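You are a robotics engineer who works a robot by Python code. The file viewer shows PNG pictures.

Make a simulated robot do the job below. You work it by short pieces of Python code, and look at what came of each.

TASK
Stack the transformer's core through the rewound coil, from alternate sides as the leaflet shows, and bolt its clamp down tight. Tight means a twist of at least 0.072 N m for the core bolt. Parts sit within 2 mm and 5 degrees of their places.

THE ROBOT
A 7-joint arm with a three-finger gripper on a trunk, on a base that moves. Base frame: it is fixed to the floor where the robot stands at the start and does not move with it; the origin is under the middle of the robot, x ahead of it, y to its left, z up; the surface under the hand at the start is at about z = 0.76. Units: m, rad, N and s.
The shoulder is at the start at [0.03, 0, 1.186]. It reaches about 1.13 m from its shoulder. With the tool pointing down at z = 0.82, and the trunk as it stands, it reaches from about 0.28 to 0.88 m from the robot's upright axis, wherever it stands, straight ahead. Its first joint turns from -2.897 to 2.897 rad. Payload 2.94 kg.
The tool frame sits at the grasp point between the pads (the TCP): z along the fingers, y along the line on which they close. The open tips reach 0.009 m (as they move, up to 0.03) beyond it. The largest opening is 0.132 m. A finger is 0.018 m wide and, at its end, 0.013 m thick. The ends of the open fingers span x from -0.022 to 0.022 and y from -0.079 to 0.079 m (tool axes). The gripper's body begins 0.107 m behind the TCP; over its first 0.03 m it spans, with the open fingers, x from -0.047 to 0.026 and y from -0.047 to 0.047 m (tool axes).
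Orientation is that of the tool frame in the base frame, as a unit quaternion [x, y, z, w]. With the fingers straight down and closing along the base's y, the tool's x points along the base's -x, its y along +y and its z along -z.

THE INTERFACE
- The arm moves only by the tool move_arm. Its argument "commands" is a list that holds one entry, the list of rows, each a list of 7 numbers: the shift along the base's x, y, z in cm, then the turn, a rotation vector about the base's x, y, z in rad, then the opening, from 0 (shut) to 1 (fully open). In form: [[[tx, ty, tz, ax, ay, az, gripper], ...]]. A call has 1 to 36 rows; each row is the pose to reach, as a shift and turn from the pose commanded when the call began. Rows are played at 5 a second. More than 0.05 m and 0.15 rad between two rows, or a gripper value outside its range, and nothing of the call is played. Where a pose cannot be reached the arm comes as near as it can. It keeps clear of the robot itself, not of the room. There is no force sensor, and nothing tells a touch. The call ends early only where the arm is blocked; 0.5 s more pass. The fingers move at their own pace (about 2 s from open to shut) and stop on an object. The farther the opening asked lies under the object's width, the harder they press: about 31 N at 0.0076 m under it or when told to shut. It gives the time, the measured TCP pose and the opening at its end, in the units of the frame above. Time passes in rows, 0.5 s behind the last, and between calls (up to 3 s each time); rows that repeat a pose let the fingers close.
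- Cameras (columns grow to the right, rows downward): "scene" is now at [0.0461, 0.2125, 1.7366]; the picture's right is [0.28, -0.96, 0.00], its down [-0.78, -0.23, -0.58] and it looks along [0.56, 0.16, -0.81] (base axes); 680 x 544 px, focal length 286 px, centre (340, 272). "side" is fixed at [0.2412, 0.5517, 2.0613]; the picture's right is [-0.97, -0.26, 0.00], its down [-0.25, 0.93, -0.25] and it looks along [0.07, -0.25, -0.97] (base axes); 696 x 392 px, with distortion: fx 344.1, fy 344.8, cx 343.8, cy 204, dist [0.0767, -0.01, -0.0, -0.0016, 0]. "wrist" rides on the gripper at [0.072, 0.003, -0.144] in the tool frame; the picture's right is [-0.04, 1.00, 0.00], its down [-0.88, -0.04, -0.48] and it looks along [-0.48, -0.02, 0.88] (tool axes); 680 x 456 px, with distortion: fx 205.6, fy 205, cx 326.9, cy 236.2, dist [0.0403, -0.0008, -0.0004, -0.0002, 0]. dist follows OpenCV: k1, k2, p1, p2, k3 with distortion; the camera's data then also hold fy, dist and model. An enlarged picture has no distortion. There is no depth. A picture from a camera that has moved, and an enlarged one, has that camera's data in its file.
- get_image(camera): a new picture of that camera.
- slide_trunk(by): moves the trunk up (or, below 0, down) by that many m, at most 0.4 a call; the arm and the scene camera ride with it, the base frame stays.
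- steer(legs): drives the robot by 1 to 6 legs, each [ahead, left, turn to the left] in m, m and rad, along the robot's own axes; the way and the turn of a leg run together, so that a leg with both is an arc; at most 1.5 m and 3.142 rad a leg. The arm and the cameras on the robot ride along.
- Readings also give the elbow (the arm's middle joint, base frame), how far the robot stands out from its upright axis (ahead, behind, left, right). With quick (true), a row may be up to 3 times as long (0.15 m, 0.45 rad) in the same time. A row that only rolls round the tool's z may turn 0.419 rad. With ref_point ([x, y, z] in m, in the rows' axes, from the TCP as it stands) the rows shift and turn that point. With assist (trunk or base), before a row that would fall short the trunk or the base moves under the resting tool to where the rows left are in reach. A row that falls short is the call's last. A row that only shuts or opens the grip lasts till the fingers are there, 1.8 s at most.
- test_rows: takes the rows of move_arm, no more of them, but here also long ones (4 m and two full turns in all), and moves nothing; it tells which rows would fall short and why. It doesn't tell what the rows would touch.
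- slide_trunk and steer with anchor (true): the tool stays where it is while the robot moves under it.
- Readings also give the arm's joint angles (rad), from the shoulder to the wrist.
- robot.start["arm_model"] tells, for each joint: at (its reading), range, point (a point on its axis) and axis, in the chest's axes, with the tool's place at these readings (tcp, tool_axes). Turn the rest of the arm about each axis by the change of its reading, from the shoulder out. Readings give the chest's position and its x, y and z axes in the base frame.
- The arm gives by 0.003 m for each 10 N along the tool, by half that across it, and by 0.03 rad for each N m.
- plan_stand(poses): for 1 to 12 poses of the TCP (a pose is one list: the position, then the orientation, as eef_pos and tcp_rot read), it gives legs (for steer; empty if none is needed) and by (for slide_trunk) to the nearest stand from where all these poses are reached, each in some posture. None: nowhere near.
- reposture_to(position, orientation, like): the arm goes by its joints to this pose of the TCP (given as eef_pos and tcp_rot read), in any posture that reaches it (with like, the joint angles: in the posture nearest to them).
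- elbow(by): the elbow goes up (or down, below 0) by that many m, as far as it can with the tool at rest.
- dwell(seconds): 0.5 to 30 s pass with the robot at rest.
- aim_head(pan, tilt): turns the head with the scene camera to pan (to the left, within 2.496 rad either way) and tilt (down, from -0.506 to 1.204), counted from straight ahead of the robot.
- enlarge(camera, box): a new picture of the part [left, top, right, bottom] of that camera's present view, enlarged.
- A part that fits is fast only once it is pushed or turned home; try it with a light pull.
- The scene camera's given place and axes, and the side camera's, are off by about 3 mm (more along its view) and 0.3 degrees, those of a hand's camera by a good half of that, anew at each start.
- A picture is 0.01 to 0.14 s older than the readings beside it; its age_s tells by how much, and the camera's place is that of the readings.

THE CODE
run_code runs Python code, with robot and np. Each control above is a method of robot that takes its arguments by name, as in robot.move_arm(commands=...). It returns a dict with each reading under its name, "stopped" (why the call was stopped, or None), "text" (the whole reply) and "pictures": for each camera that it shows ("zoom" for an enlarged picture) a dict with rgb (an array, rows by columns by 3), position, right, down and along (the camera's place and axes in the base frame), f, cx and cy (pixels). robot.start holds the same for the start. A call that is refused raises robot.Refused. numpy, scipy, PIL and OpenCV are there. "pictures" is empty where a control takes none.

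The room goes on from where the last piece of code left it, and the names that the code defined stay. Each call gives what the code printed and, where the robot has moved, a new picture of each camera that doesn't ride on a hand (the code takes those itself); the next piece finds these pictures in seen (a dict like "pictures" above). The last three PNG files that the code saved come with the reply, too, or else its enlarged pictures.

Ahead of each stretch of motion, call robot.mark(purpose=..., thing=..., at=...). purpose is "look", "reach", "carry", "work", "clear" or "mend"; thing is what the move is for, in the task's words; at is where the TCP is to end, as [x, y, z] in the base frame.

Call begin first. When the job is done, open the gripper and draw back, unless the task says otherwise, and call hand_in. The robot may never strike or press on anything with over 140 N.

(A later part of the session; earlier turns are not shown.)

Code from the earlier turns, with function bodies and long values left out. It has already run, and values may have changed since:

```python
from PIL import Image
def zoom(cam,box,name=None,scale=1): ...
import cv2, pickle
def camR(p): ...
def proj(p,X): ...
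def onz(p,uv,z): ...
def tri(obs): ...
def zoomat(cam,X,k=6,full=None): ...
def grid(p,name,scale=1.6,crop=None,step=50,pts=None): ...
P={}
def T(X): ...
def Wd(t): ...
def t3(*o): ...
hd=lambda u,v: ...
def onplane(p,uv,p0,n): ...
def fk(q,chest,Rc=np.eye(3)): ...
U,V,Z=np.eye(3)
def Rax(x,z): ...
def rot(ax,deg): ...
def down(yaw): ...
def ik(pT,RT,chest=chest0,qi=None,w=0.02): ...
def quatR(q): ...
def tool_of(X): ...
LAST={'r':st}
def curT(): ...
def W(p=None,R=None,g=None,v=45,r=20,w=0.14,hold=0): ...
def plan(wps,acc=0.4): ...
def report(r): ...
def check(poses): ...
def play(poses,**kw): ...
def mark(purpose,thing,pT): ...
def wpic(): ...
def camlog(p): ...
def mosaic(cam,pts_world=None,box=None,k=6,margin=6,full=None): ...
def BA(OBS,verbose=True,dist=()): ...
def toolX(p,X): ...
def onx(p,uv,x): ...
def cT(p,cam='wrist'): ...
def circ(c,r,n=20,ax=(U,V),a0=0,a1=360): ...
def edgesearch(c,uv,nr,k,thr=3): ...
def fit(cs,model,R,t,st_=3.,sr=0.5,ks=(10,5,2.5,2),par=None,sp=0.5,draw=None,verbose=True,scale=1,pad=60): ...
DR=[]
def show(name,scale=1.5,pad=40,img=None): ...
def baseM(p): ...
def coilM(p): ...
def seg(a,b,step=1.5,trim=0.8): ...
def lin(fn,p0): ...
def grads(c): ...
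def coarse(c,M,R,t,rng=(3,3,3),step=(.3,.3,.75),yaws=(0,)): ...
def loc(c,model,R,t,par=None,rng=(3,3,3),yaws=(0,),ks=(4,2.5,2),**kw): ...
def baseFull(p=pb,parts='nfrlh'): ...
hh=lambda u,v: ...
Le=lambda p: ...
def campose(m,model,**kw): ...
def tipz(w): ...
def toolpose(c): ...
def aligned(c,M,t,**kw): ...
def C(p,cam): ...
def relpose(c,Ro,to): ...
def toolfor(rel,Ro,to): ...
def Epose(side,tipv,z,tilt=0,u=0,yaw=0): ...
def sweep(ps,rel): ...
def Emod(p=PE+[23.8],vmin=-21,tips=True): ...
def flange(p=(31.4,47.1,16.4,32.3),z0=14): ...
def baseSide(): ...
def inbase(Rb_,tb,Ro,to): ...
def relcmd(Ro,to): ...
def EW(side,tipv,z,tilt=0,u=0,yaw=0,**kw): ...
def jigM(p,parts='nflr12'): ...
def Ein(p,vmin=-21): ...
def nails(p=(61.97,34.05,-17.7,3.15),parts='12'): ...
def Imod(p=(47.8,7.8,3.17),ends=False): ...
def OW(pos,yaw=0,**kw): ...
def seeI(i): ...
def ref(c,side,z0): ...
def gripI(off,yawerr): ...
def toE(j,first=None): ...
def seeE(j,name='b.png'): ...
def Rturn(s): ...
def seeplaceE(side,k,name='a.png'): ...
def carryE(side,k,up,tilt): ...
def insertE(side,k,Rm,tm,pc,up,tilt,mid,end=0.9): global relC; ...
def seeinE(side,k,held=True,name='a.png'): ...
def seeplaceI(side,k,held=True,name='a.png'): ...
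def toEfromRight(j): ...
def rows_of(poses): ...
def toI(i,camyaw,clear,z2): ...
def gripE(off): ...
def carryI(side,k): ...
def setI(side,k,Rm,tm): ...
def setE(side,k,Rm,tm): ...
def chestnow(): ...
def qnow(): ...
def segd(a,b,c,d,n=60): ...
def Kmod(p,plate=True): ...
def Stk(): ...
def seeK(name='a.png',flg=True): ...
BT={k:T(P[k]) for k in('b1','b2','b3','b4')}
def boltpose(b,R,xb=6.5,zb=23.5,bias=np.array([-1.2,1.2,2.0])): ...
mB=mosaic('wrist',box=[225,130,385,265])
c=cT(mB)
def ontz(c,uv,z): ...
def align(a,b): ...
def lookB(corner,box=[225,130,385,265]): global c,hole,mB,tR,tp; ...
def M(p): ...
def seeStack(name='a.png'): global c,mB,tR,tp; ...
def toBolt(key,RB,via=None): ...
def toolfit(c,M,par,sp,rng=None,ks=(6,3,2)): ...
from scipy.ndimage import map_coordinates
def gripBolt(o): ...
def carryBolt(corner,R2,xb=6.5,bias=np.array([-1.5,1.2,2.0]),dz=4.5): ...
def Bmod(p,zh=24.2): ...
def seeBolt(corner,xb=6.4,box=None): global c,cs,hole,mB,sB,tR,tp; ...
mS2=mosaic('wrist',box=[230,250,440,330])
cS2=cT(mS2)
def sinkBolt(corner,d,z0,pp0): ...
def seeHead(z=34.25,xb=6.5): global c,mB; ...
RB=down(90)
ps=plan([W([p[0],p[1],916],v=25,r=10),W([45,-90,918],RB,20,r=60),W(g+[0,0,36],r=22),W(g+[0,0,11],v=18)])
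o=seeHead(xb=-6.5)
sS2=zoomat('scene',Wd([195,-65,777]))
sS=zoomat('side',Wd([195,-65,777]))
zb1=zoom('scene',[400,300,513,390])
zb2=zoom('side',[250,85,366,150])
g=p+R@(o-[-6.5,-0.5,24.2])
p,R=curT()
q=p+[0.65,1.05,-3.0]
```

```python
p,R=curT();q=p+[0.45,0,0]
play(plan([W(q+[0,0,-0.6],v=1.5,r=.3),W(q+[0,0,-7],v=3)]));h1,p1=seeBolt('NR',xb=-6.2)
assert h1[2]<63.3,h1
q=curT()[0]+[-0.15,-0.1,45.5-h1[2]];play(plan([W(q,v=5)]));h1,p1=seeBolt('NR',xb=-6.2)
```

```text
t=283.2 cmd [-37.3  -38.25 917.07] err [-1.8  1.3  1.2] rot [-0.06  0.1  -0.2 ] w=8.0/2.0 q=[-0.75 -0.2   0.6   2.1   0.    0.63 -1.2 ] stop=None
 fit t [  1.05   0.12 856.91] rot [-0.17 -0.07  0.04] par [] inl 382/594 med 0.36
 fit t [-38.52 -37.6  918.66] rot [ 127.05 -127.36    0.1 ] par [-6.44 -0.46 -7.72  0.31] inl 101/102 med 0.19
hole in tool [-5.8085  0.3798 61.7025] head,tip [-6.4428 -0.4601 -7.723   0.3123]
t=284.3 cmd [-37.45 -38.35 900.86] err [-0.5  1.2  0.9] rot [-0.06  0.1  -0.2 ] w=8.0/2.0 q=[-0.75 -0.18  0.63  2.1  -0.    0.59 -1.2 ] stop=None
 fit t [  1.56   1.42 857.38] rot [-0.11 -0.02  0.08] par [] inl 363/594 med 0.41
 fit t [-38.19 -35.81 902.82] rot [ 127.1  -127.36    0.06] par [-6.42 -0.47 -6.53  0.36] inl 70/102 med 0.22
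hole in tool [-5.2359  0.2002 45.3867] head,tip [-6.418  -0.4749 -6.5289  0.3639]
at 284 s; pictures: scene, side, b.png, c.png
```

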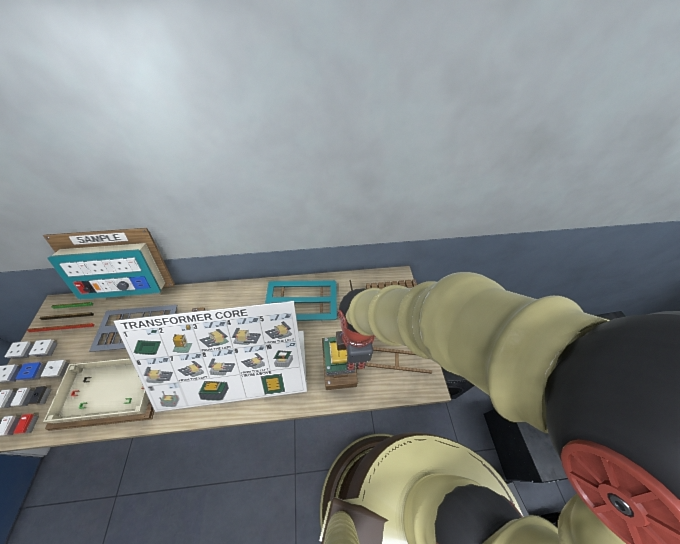

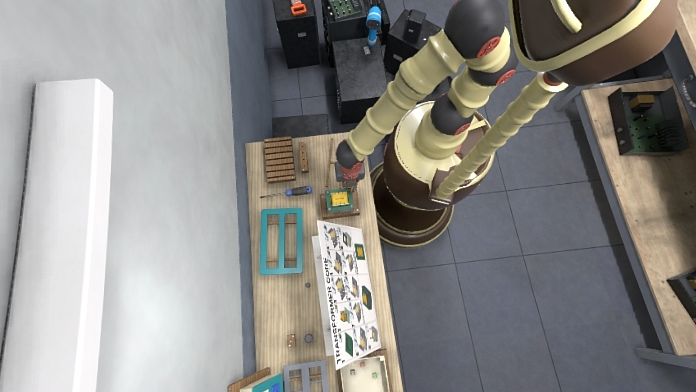

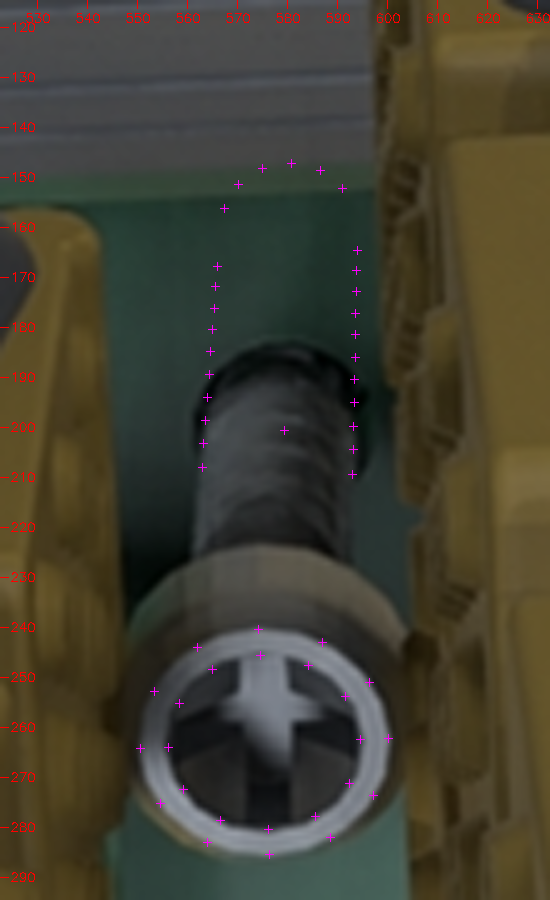

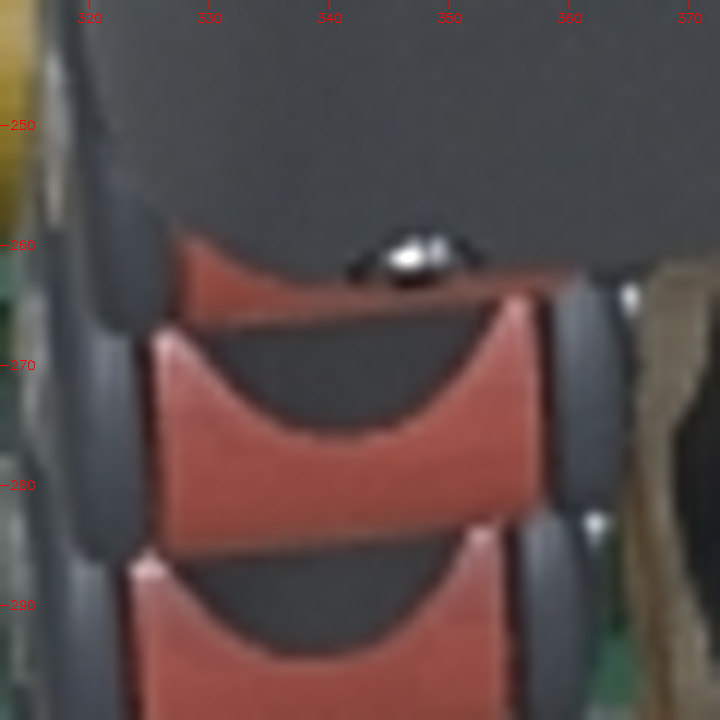

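```python
p,R=curT();q=p+[-0.2,-0.6,-13.0]
play(plan([W([q[0],q[1],p[2]-4],v=3,r=1),W(q,v=4)]));h2,p2=seeBolt('NR',xb=-6.4)
assert h2[2]<34.6
mark('clear','core bolt',q);play([(q,R,17)]);holeT,pp=seeBolt('NR',xb=-6.4)
grid(sS2,'a.png',2);grid(zb1,'c.png',1.6)
```

```text
t=285.6 cmd [-37.65 -38.95 887.86] err [-0.6  1.8  1.3] rot [-0.06  0.1  -0.2 ] w=8.0/2.0 q=[-0.75 -0.16  0.65  2.1  -0.    0.56 -1.2 ] stop=None
 fit t [  0.13   0.38 857.95] rot [-0.04  0.03  0.08] par [] inl 355/594 med 0.42
 fit t [-40.33 -37.52 890.43] rot [ 127.16 -127.38   -0.06] par [-6.38 -0.47 -5.69  1.46] inl 64/102 med 0.23
hole in tool [-5.8353 -0.5155 32.4414] head,tip [-6.3832 -0.4654 -5.6862  1.4579]
t=286.5 cmd [-37.65 -38.95 887.86] err [-0.4  1.2  1.2] rot [-0.13  0.19 -0.2 ] w=16.9/17.0 q=[-0.75 -0.16  0.65  2.1   0.    0.56 -1.21] stop=None
 fit t [  0.69   1.7  856.72] rot [-0.08  0.13  0.09] par [] inl 388/594 med 0.35
 fit t [-39.46 -36.84 889.2 ] rot [ 127.07 -127.25   -0.25] par [-6.31 -0.21 -5.95  0.23] inl 55/102 med 0.17
hole in tool [-6.4785 -0.3163 32.3398] head,tip [-6.3066 -0.2103 -5.9548  0.227 ]
at 287 s; pictures: scene, side, b.png, a.png, c.png
```

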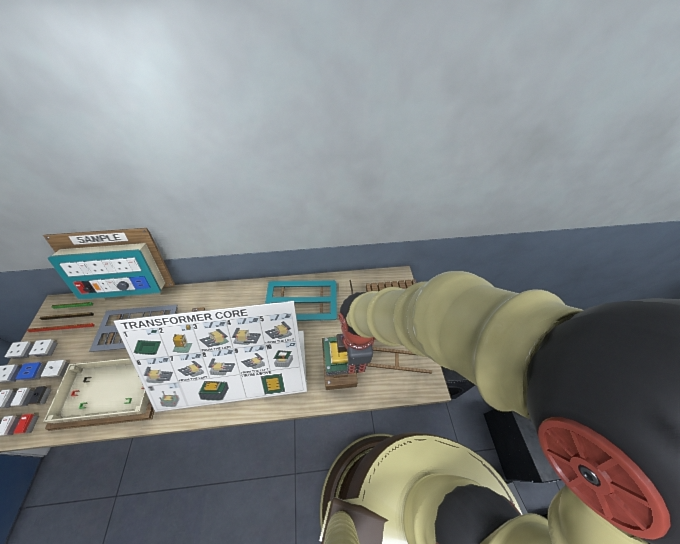

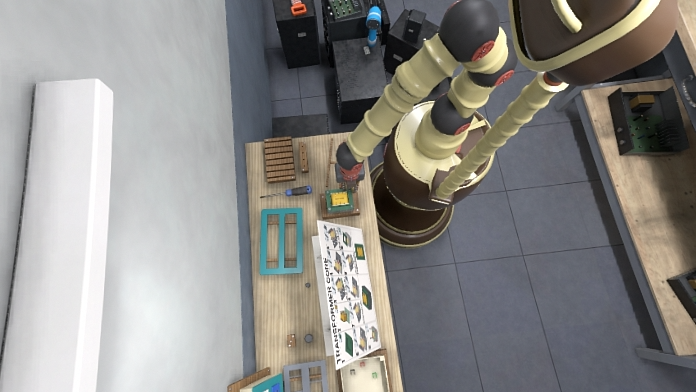

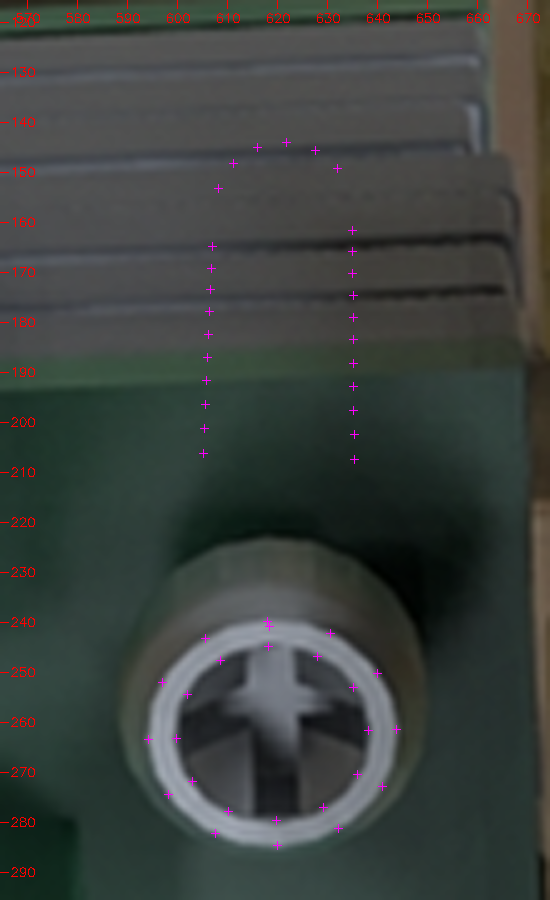

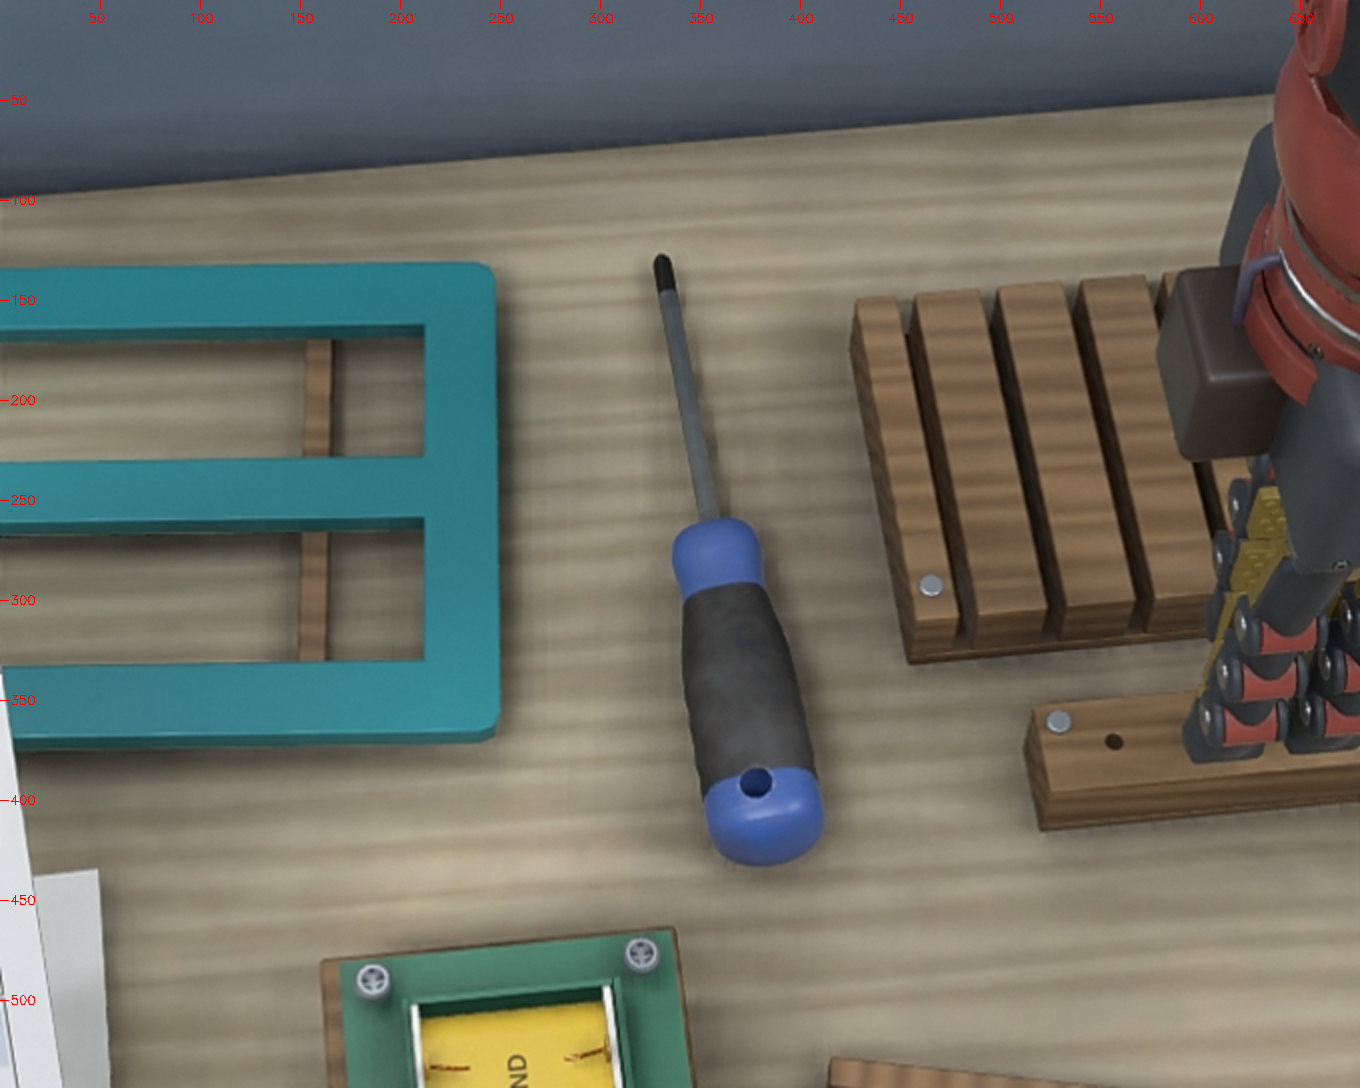

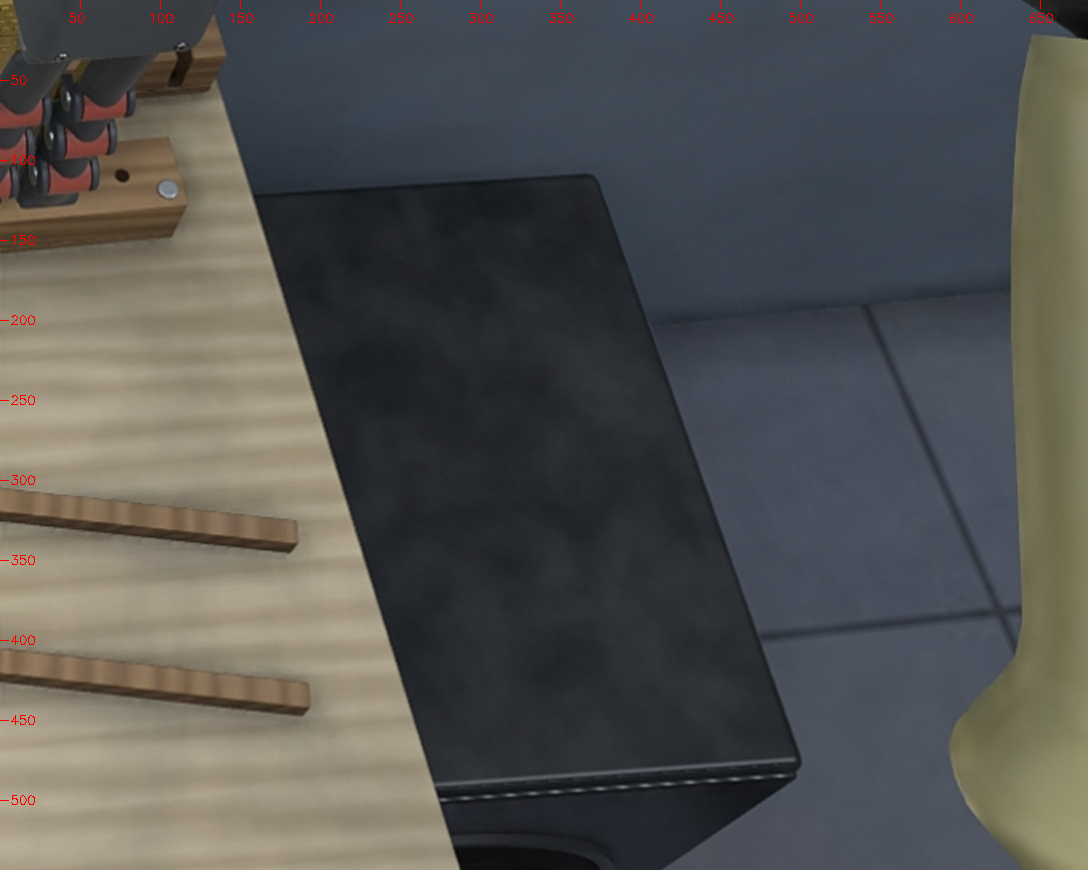

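```python
print('tip',t3((sS2,'scene',(330.5,127)),(sS,'side',(177.5,217.5))))
print('shaft band',t3((sS2,'scene',(333.5,145)),(sS,'side',(201,214.5))))
print('hang hole',t3((sS2,'scene',(378,390.5)),(sS,'side',(464,169.5))))
print('rack nail',t3((sS2,'scene',(465.5,292.5)),(sS,'side',(370.5,97))),T(P['rn']))
print('block nail',t3((sS2,'scene',(529,360)),(sS,'side',(434.5,50))),T(P['nl']))
print('FR head',t3((sS2,'scene',(320.5,476)),(sS,'side',(582,184))),'FL head',t3((sS2,'scene',(186.5,489.5)),(sS,'side',(594.5,286.5))))
cD=cT(sS,'side')
for nm,a in (('butt',(487,170.5)),('collar front',(331,193)),('h1',(465,147)),('h2',(472,197)),('m1',(410,157.5)),('m2',(415,205))): print(nm,onz(cD,a,777.5).round(1))
grid(zb2,'a.png',1.6)
```

```text
tip (array([305.4, -72.3, 764.8]), array([0.08, 0.08]))
shaft band (array([289.5, -71.8, 768.3]), array([0.47, 0.47]))
hang hole (array([115.1, -73.6, 791.5]), array([0.13, 0.13]))
rack nail (array([ 170.8, -131. ,  788.4]), array([0.02, 0.02])) [ 170.9173 -130.6852  789.139 ]
block nail (array([ 126.6, -158.6,  787.5]), array([0., 0.])) [ 127.1575 -158.7993  786.8277]
FR head (array([ 39.9, -31.8, 864.6]), array([0.22, 0.22])) FL head (array([ 39.7,  32.2, 864.2]), array([0.04, 0.04]))
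butt [101.2 -75.5 777.5]
collar front [203.  -72.6 777.5]
h1 [113.9 -93.2 777.5]
h2 [112.6 -58.8 777.5]
m1 [150.1 -90.4 777.5]
m2 [149.7 -57.9 777.5]
at 287 s; pictures: a.png
```

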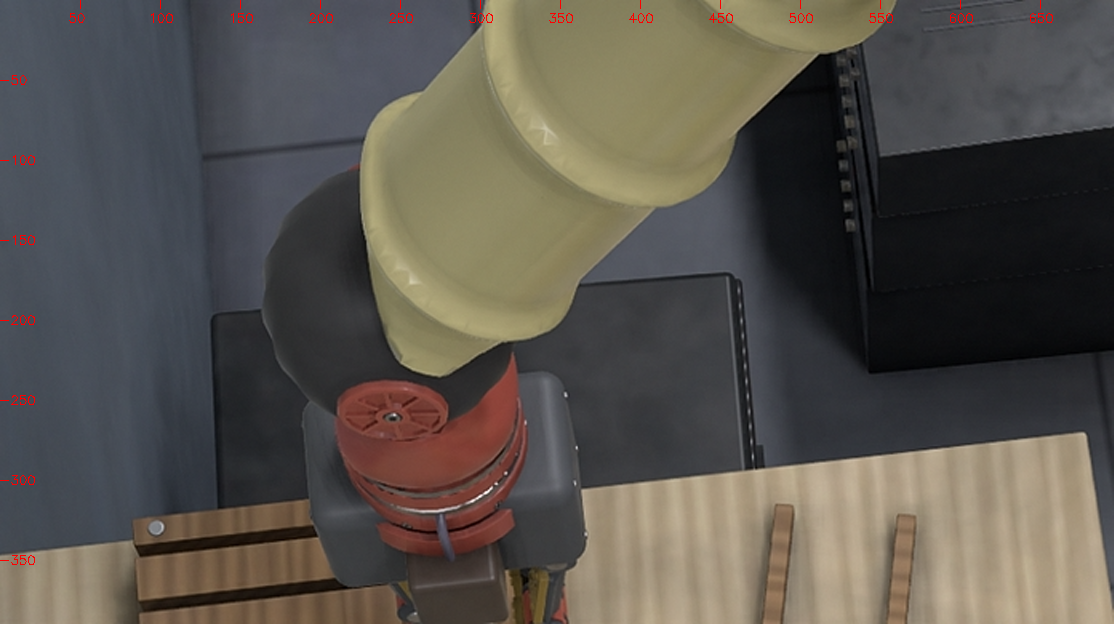

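```python
print('box far right',t3((zb1,'scene',(373,110)),(zb2,'side',(132,197))))
print('box near right',t3((zb1,'scene',(499,474)),(zb2,'side',(459,171))))
cz=cT(zb2,'side')
print('table edge',onz(cz,(400,299.5),761.5).round(1),onz(cz,(679,270),761.5).round(1),onz(cz,(10,345.5),761.5).round(1))
print('rack end',onz(cz,(83.5,324),787).round(1),onz(cz,(190,312.5),787).round(1))
print('rails',onz(cz,(489,315),770).round(1),onz(cz,(566,322),770).round(1))
print(t3((zb1,'scene',(185,325)),(zb2,'side',(484.5,315))))
```

```text
box far right (array([ 299.1, -645.9,  349.3]), array([1.05, 1.05]))
box near right (array([   0.8, -622.6,  372.3]), array([0.91, 0.91]))
table edge [  57.4 -308.9  761.5] [-134.6 -307.6  761.5] [ 323.3 -307.3  761.5]
rack end [ 268.  -304.3  787. ] [ 196.9 -303.9  787. ]
rails [  -1.4 -286.   770. ] [ -52.5 -274.5  770. ]
(array([   1.7, -287.8,  767.6]), array([0.33, 0.33]))
at 287 s; pictures: none, as the robot has not moved
```

```python
grid(mS2,'a.png',3,crop=(0,30,330,230),step=20);grid(mS2,'b.png',3,crop=(380,30,710,230),step=20)
cS=cT(sS2,'scene');cD=cT(sS,'side')
def sil(c,A,d,s,r):
    "silhouette points of a body of revolution"
    X=A+np.outer(s,d);n=np.cross(d,X-c['position']);n/=np.linalg.norm(n,axis=1)[:,None];return X+n*np.c_[r],X-n*np.c_[r]
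def prof(c,A,d,s,rmax=22):
    out=[]
    for si in s:
        rr=np.arange(-rmax,rmax,.1);X=A+si*d;n=np.cross(d,X-c['position']);n/=np.linalg.norm(n);uv=proj(c,X+np.outer(rr,n))
        out.append(np.stack([map_coordinates(c['rgb'][...,i].astype(float),[uv[:,1],uv[:,0]],order=1) for i in range(3)],-1))
    return np.array(out).transpose(1,0,2)
A=np.array([101,-75,778.5]);d=np.array([305.4,-72.3,764.8])-A;d/=np.linalg.norm(d)
ims=[prof(c_,A,d,np.arange(-5,210,.2))[::2] for c_ in(cS,cD,cS2)]
im=np.vstack(ims).astype(np.uint8).copy()
for i in range(3): cv2.line(im,(0,110+220*i),(im.shape[1],110+220*i),(255,0,0),1)
for s in range(0,210,10): cv2.line(im,(25+5*s,0),(25+5*s,10 if s%50 else 25),(255,0,0),1)
Image.fromarray(im).save('c.png')
```

```text
at 287 s; pictures: a.png, b.png, c.png
```

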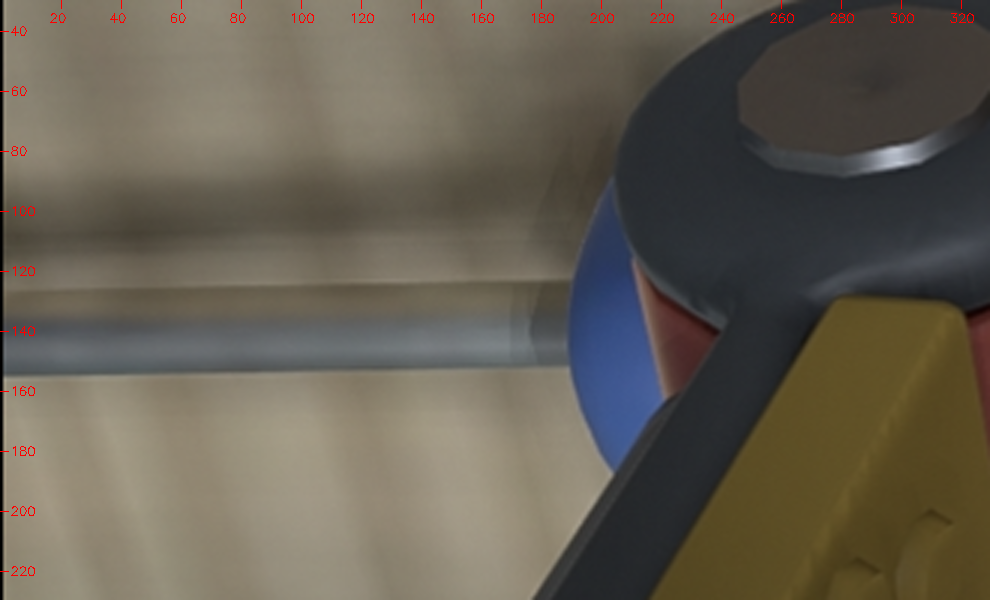

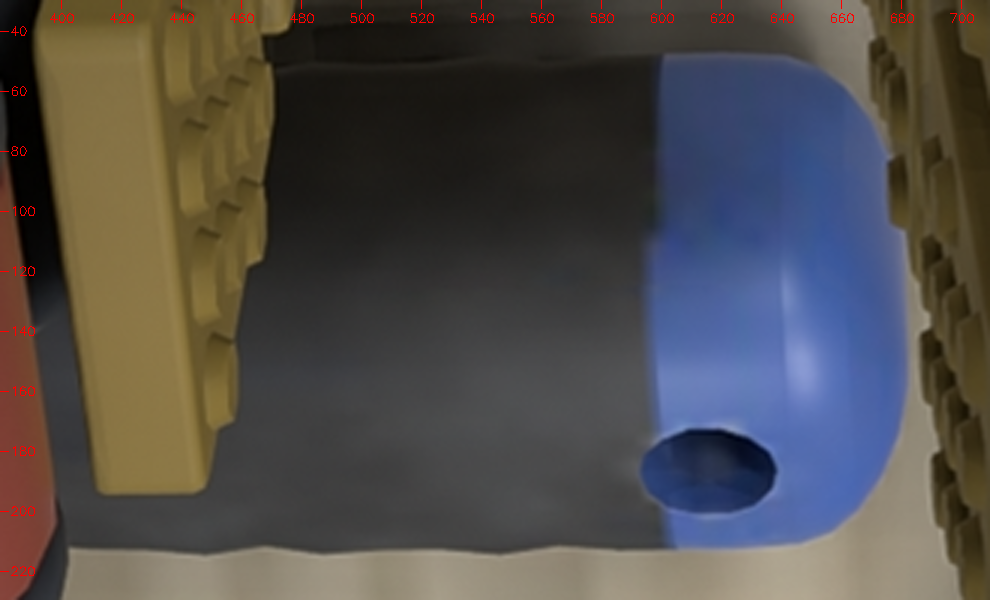

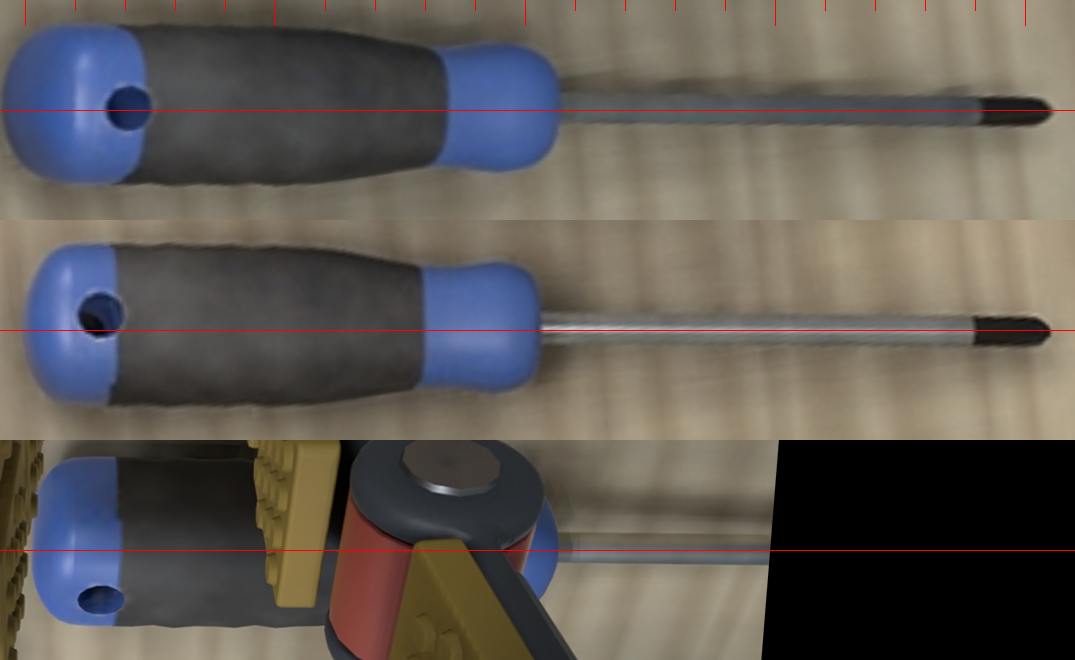

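```python
SD0=np.array([101,-76.3,778.2]);dSD=np.array([305.4,-72.3,764.8])-SD0;dSD/=np.linalg.norm(dSD);slope=np.degrees(-np.arcsin(dSD[2]));yawSD=np.degrees(np.arctan2(dSD[1],dSD[0]));print(slope,yawSD)
bias=np.array([-0.7,1.0,1.4]);RS=down(yawSD)
gS=SD0+38*dSD+[0,0,22]-RS@[0,-0.5,0]-bias
pS=np.array([215,-304-49+38,gS[2]+27.0])-[bias[0],bias[1],0]
Rax_=rot(U,90-slope)@down(90);aS=np.array([pS[0],pS[1]-23,pS[2]-22+23*np.tan(np.radians(slope))])
print(gS,pS,aS)
p,R=curT()
ps=plan([W([p[0],p[1],913],v=25,r=10),W([60,-70,916],down(35),46,r=50),W(gS+[0,0,60],RS,50,r=30),W(gS+[0,0,26],v=22)])
seq=[ps[5],ps[10],ps[-1],(gS,RS,50),(gS+[0,0,50],RS,50),(pS+[0,0,20],down(90),50),(pS,down(90),50)]+[(pS+(aS-pS)*s,rot(U,(90-slope)*s)@down(90),50) for s in(.25,.5,.75,1)]+[(aS+[0,0,40],Rax_,50)]
print(check(seq)['text'])
qi=qnow()
for p_,R_,_ in seq:
    qi,e1,e2=ik(p_,R_,chestnow(),qi);print(qi.round(2),round(e1,1))
```

```text
3.7500979901454783 1.1211050316127318
[139.6016 -76.0582 796.3146] [ 215.7    -316.      823.3146] [ 215.7    -339.      802.8222]
every row is in reach
[-0.65 -0.07  0.6   1.97  0.    0.65 -0.72] 0.0
[-0.57  0.13  0.59  1.77  0.    0.66 -0.09] 0.0
[-0.56  0.29  0.61  1.66  0.    0.58  0.15] 0.0
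[-0.56  0.32  0.63  1.65  0.    0.54  0.15] 0.0
[-0.56  0.25  0.59  1.67  0.    0.63  0.15] 0.0
[-0.14  0.45  0.51  1.45 -0.    0.74 -1.82] 0.0
[-0.14  0.47  0.52  1.44 -0.    0.71 -1.82] 0.0
[ 0.02  0.57  0.51  1.32  0.43  0.94 -2.27] 0.0
[ 0.14  0.76  0.47  1.17  0.67  1.26 -2.48] 0.0
[ 0.22  1.01  0.41  1.    0.84  1.59 -2.56] 0.0
[ 0.25  1.29  0.32  0.82  1.02  1.92 -2.54] 0.0
[ 0.25  1.2   0.33  0.89  1.02  1.93 -2.53] 0.0
at 287 s; pictures: scene, side
```

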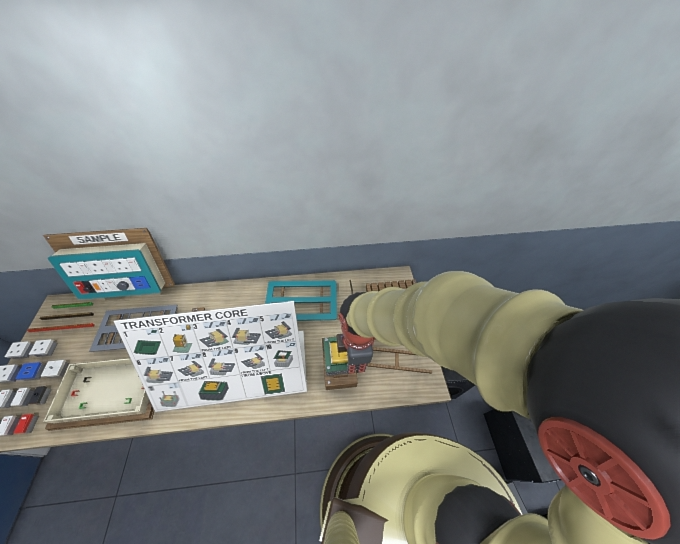

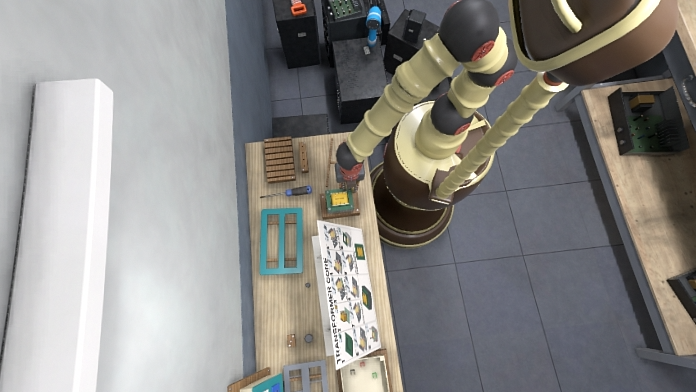

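```python
mark('reach','screwdriver',gS);play(ps)
mS=mosaic('wrist',box=[270,150,385,330]);c=cT(mS);tp,tR=toolpose(c)
ss=np.array([12,20,30,40,50,110,130,150,170,190]);rr=np.array([16]*5+[2.9]*5);a,b=sil(c,SD0,dSD,ss,rr)
grid(mS,'a.png',1.1,pts=proj(c,np.vstack([a,b,SD0+204.9*dSD])))
```

```text
t=290.2 cmd [139.6  -76.06 822.31] err [0.2 0.7 2.9] rot [-0.27 -0.18 -0.17] w=49.3/50.0 q=[-0.56  0.27  0.59  1.7  -0.01  0.57  0.17] stop=None
at 290 s; pictures: scene, side, a.png
```

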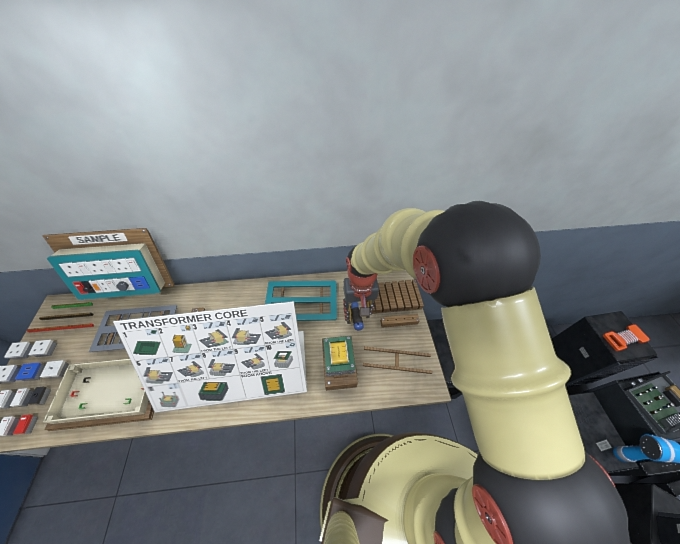

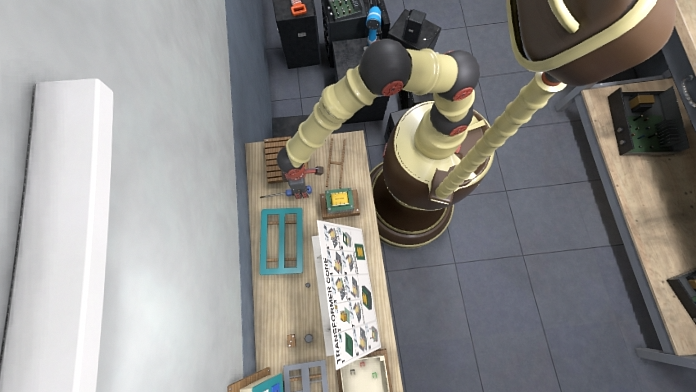

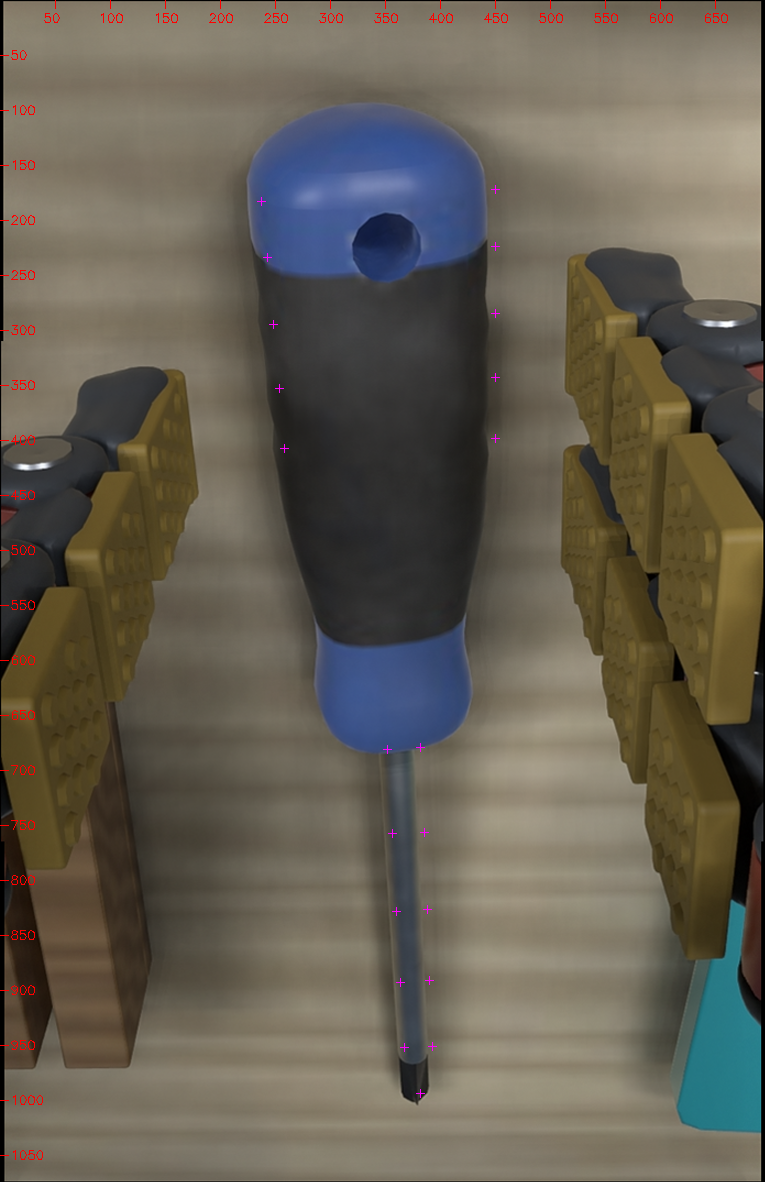

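```python
o=(SD0+38*dSD+[0,-1.4,0]-tp)@tR;print(o)
p,R=curT();g=p+R@np.array([0,o[1]+0.5,0])+[0,0,-26.3];gS=g.copy()
play(plan([W(g,R,42,v=14)])+[(g,R,25)]);assert 0.028<LAST['r']['width']<0.0345
pS[2]=g[2]+27.0+0.3;mark('carry','screwdriver',pS)
ps=plan([W(g+[0,0,52],v=25,r=22),W(pS+[0,0,30],down(90),r=18),W(pS+[0,0,4],v=14)])
play(ps)
mS=mosaic('wrist',box=[255,140,400,330]);c=cT(mS);tp,tR=toolpose(c);grid(mS,'a.png',1.0)
s1=zoomat('scene',Wd([215,-260,800]));s2=zoomat('side',Wd([215,-260,800]));grid(s1,'b.png',1.6);grid(s2,'c.png',1.6)
```

```text
[ 0.3767 -0.5179 49.7124]
t=292.5 cmd [139.6  -76.08 796.01] err [-0.3  1.4  1.2] rot [-0.11  0.02 -0.28] w=33.4/25.0 q=[-0.56  0.31  0.61  1.68 -0.01  0.53  0.17] stop=None
t=296.4 cmd [ 215.7  -316.    827.31] err [0.2 1.  1.9] rot [-0.13 -0.22 -0.1 ] w=33.2/25.0 q=[-0.14  0.44  0.52  1.47  0.    0.7  -1.82] stop=None
at 296 s; pictures: scene, side, a.png, b.png, c.png
```

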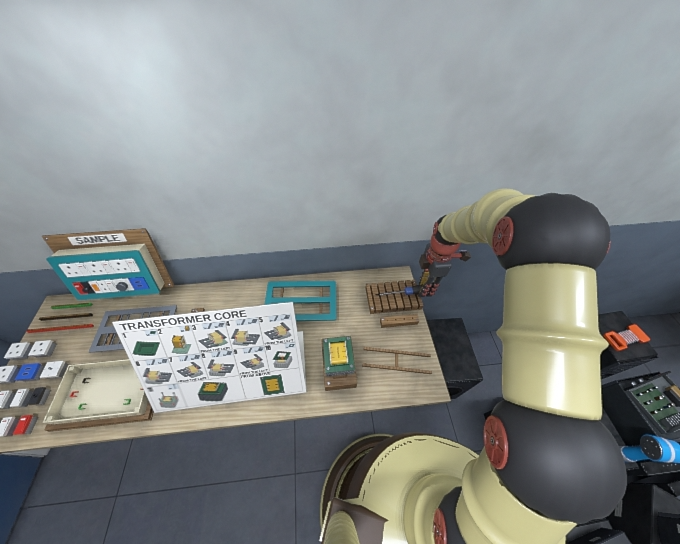

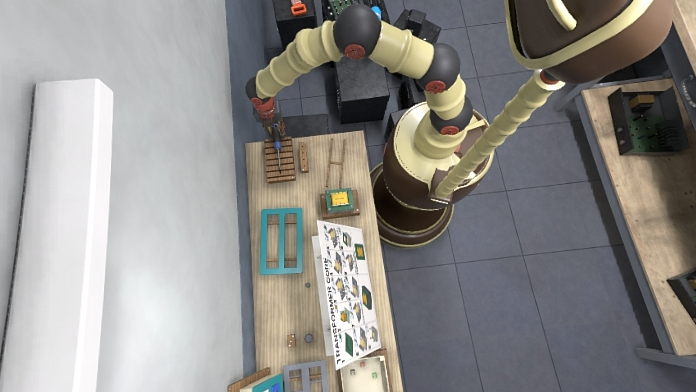

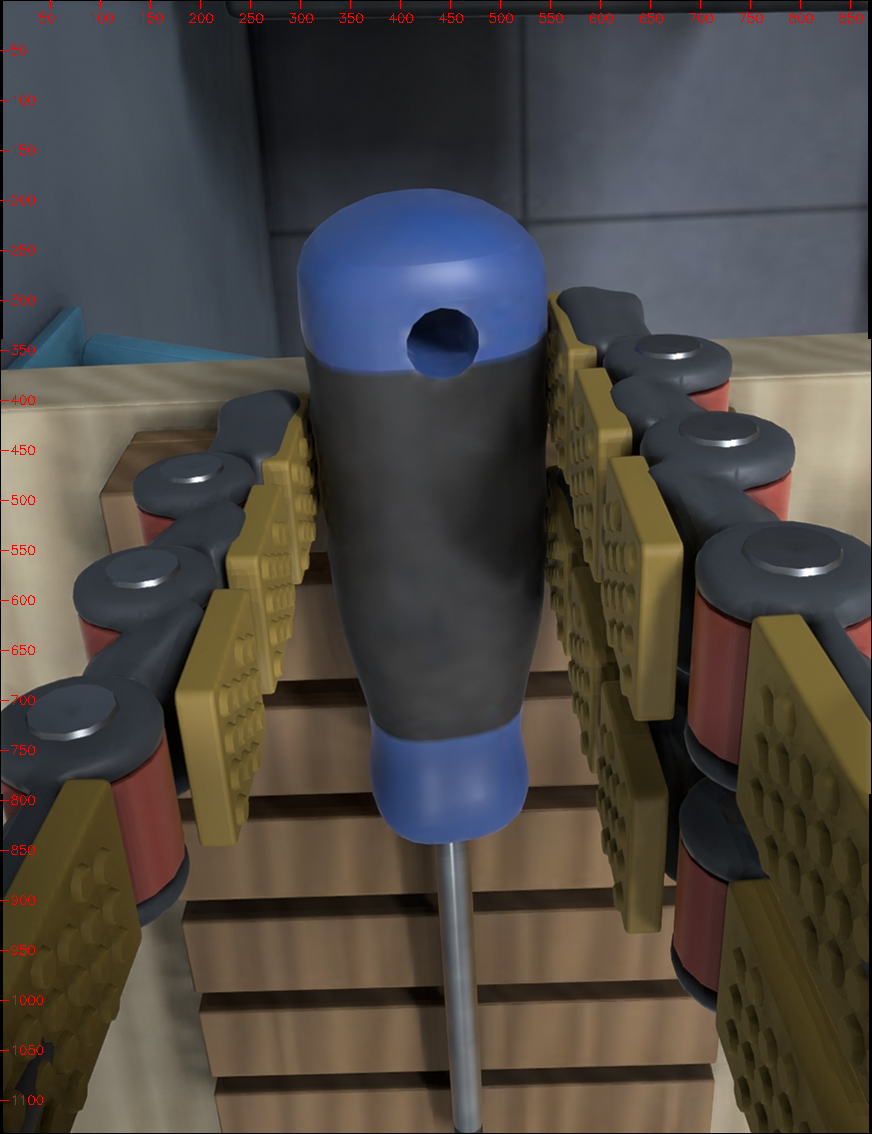

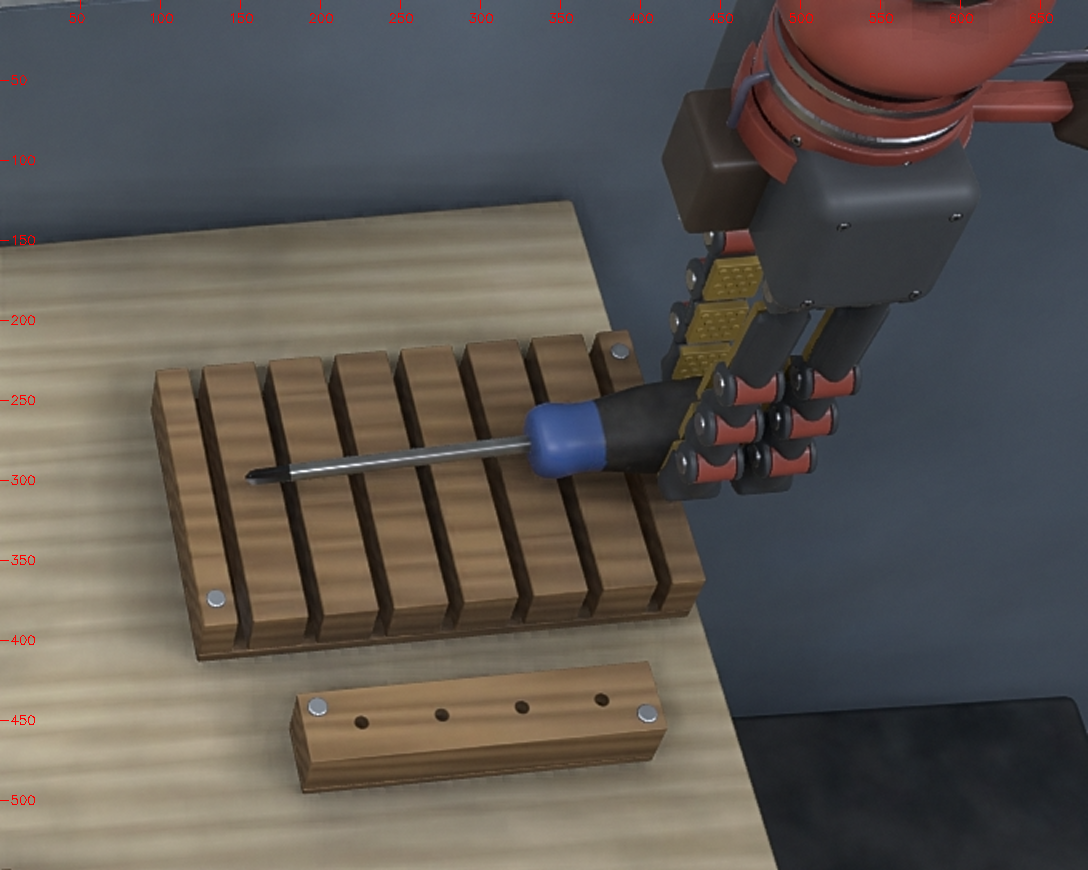

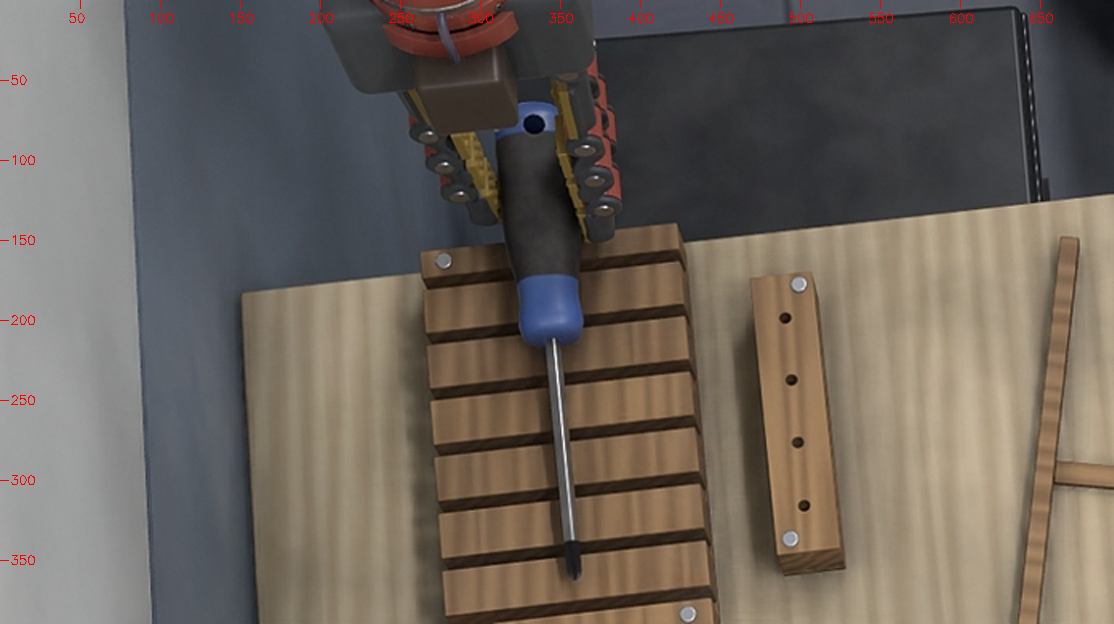

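```python
c1=cT(s1,'scene');c2=cT(s2,'side')
print('tip',t3((s1,'scene',(153.5,299.5)),(s2,'side',(360,362))),'band',t3((s1,'scene',(181,295)),(s2,'side',(357,338))))
print('nails',t3((s1,'scene',(387.5,219)),(s2,'side',(277,162.5))),t3((s1,'scene',(135,374)),(s2,'side',(429.5,383.5))))
print('rack corners',t3((s1,'scene',(440.5,362)),(s2,'side',(423.5,140))),t3((s1,'scene',(392,206.5)),(s2,'side',(263,157))))
print('hole top side',onz(c2,(333.5,77),822.5),'wrist',onz(c,(442,342),822.5),tri([(c2,(333.5,77)),(c,(442,342))]))
print('rack end wrist',onz(c,(102,492),787),onz(c,(140,491),787),'slot0',onz(c,(330,556),787),onz(c,(330,581),787),'tcp',tp)
```

```text
tip (array([ 213.6, -148.3,  795.6]), array([0.11, 0.11])) band (array([ 214. , -164.3,  797.3]), array([0.03, 0.03]))
nails (array([ 259. , -299. ,  788.1]), array([0.16, 0.16])) (array([ 171.1, -131.1,  787.7]), array([0.09, 0.09]))
rack corners (array([ 160.6, -303.7,  788.1]), array([0.46, 0.46])) (array([ 268.1, -304.4,  787.3]), array([0.05, 0.05]))
hole top side [ 211.8007 -338.2212  822.5   ] wrist [ 212.2735 -338.2853  822.5   ] (array([ 212.0504, -338.2767,  822.3462]), array([0.228, 0.228]))
rack end wrist [ 268.832  -304.2776  787.    ] [ 262.6342 -304.1936  787.    ] slot0 [ 232.8308 -291.0542  787.    ] [ 233.2294 -286.3218  787.    ] tcp [ 214.2519 -315.4435  829.5556]
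at 296 s; pictures: none, as the robot has not moved
```

```python
p,R=curT();q=p+[0,7,-2.6];pS=q.copy()
play([(p+[0,4,0.5],R,25),(p+[0,7,0],R,25),(q,R,25),(q,R,44)])
mS=mosaic('wrist',box=[255,140,400,345]);c=cT(mS);tp,tR=toolpose(c);grid(mS,'a.png',1.0)
s1=zoomat('scene',Wd([215,-260,800]));s2=zoomat('side',Wd([215,-260,800]));grid(s1,'b.png',3,crop=(120,200,500,400));grid(s2,'c.png',3,crop=(230,40,460,392))
```

```text
t=297.6 cmd [ 215.7  -309.    824.71] err [-1.   1.3  1.7] rot [-0.13 -0.22 -0.1 ] w=44.4/44.0 q=[-0.15  0.44  0.52  1.48 -0.    0.7  -1.8 ] stop=None
at 298 s; pictures: scene, side, a.png, b.png, c.png
```

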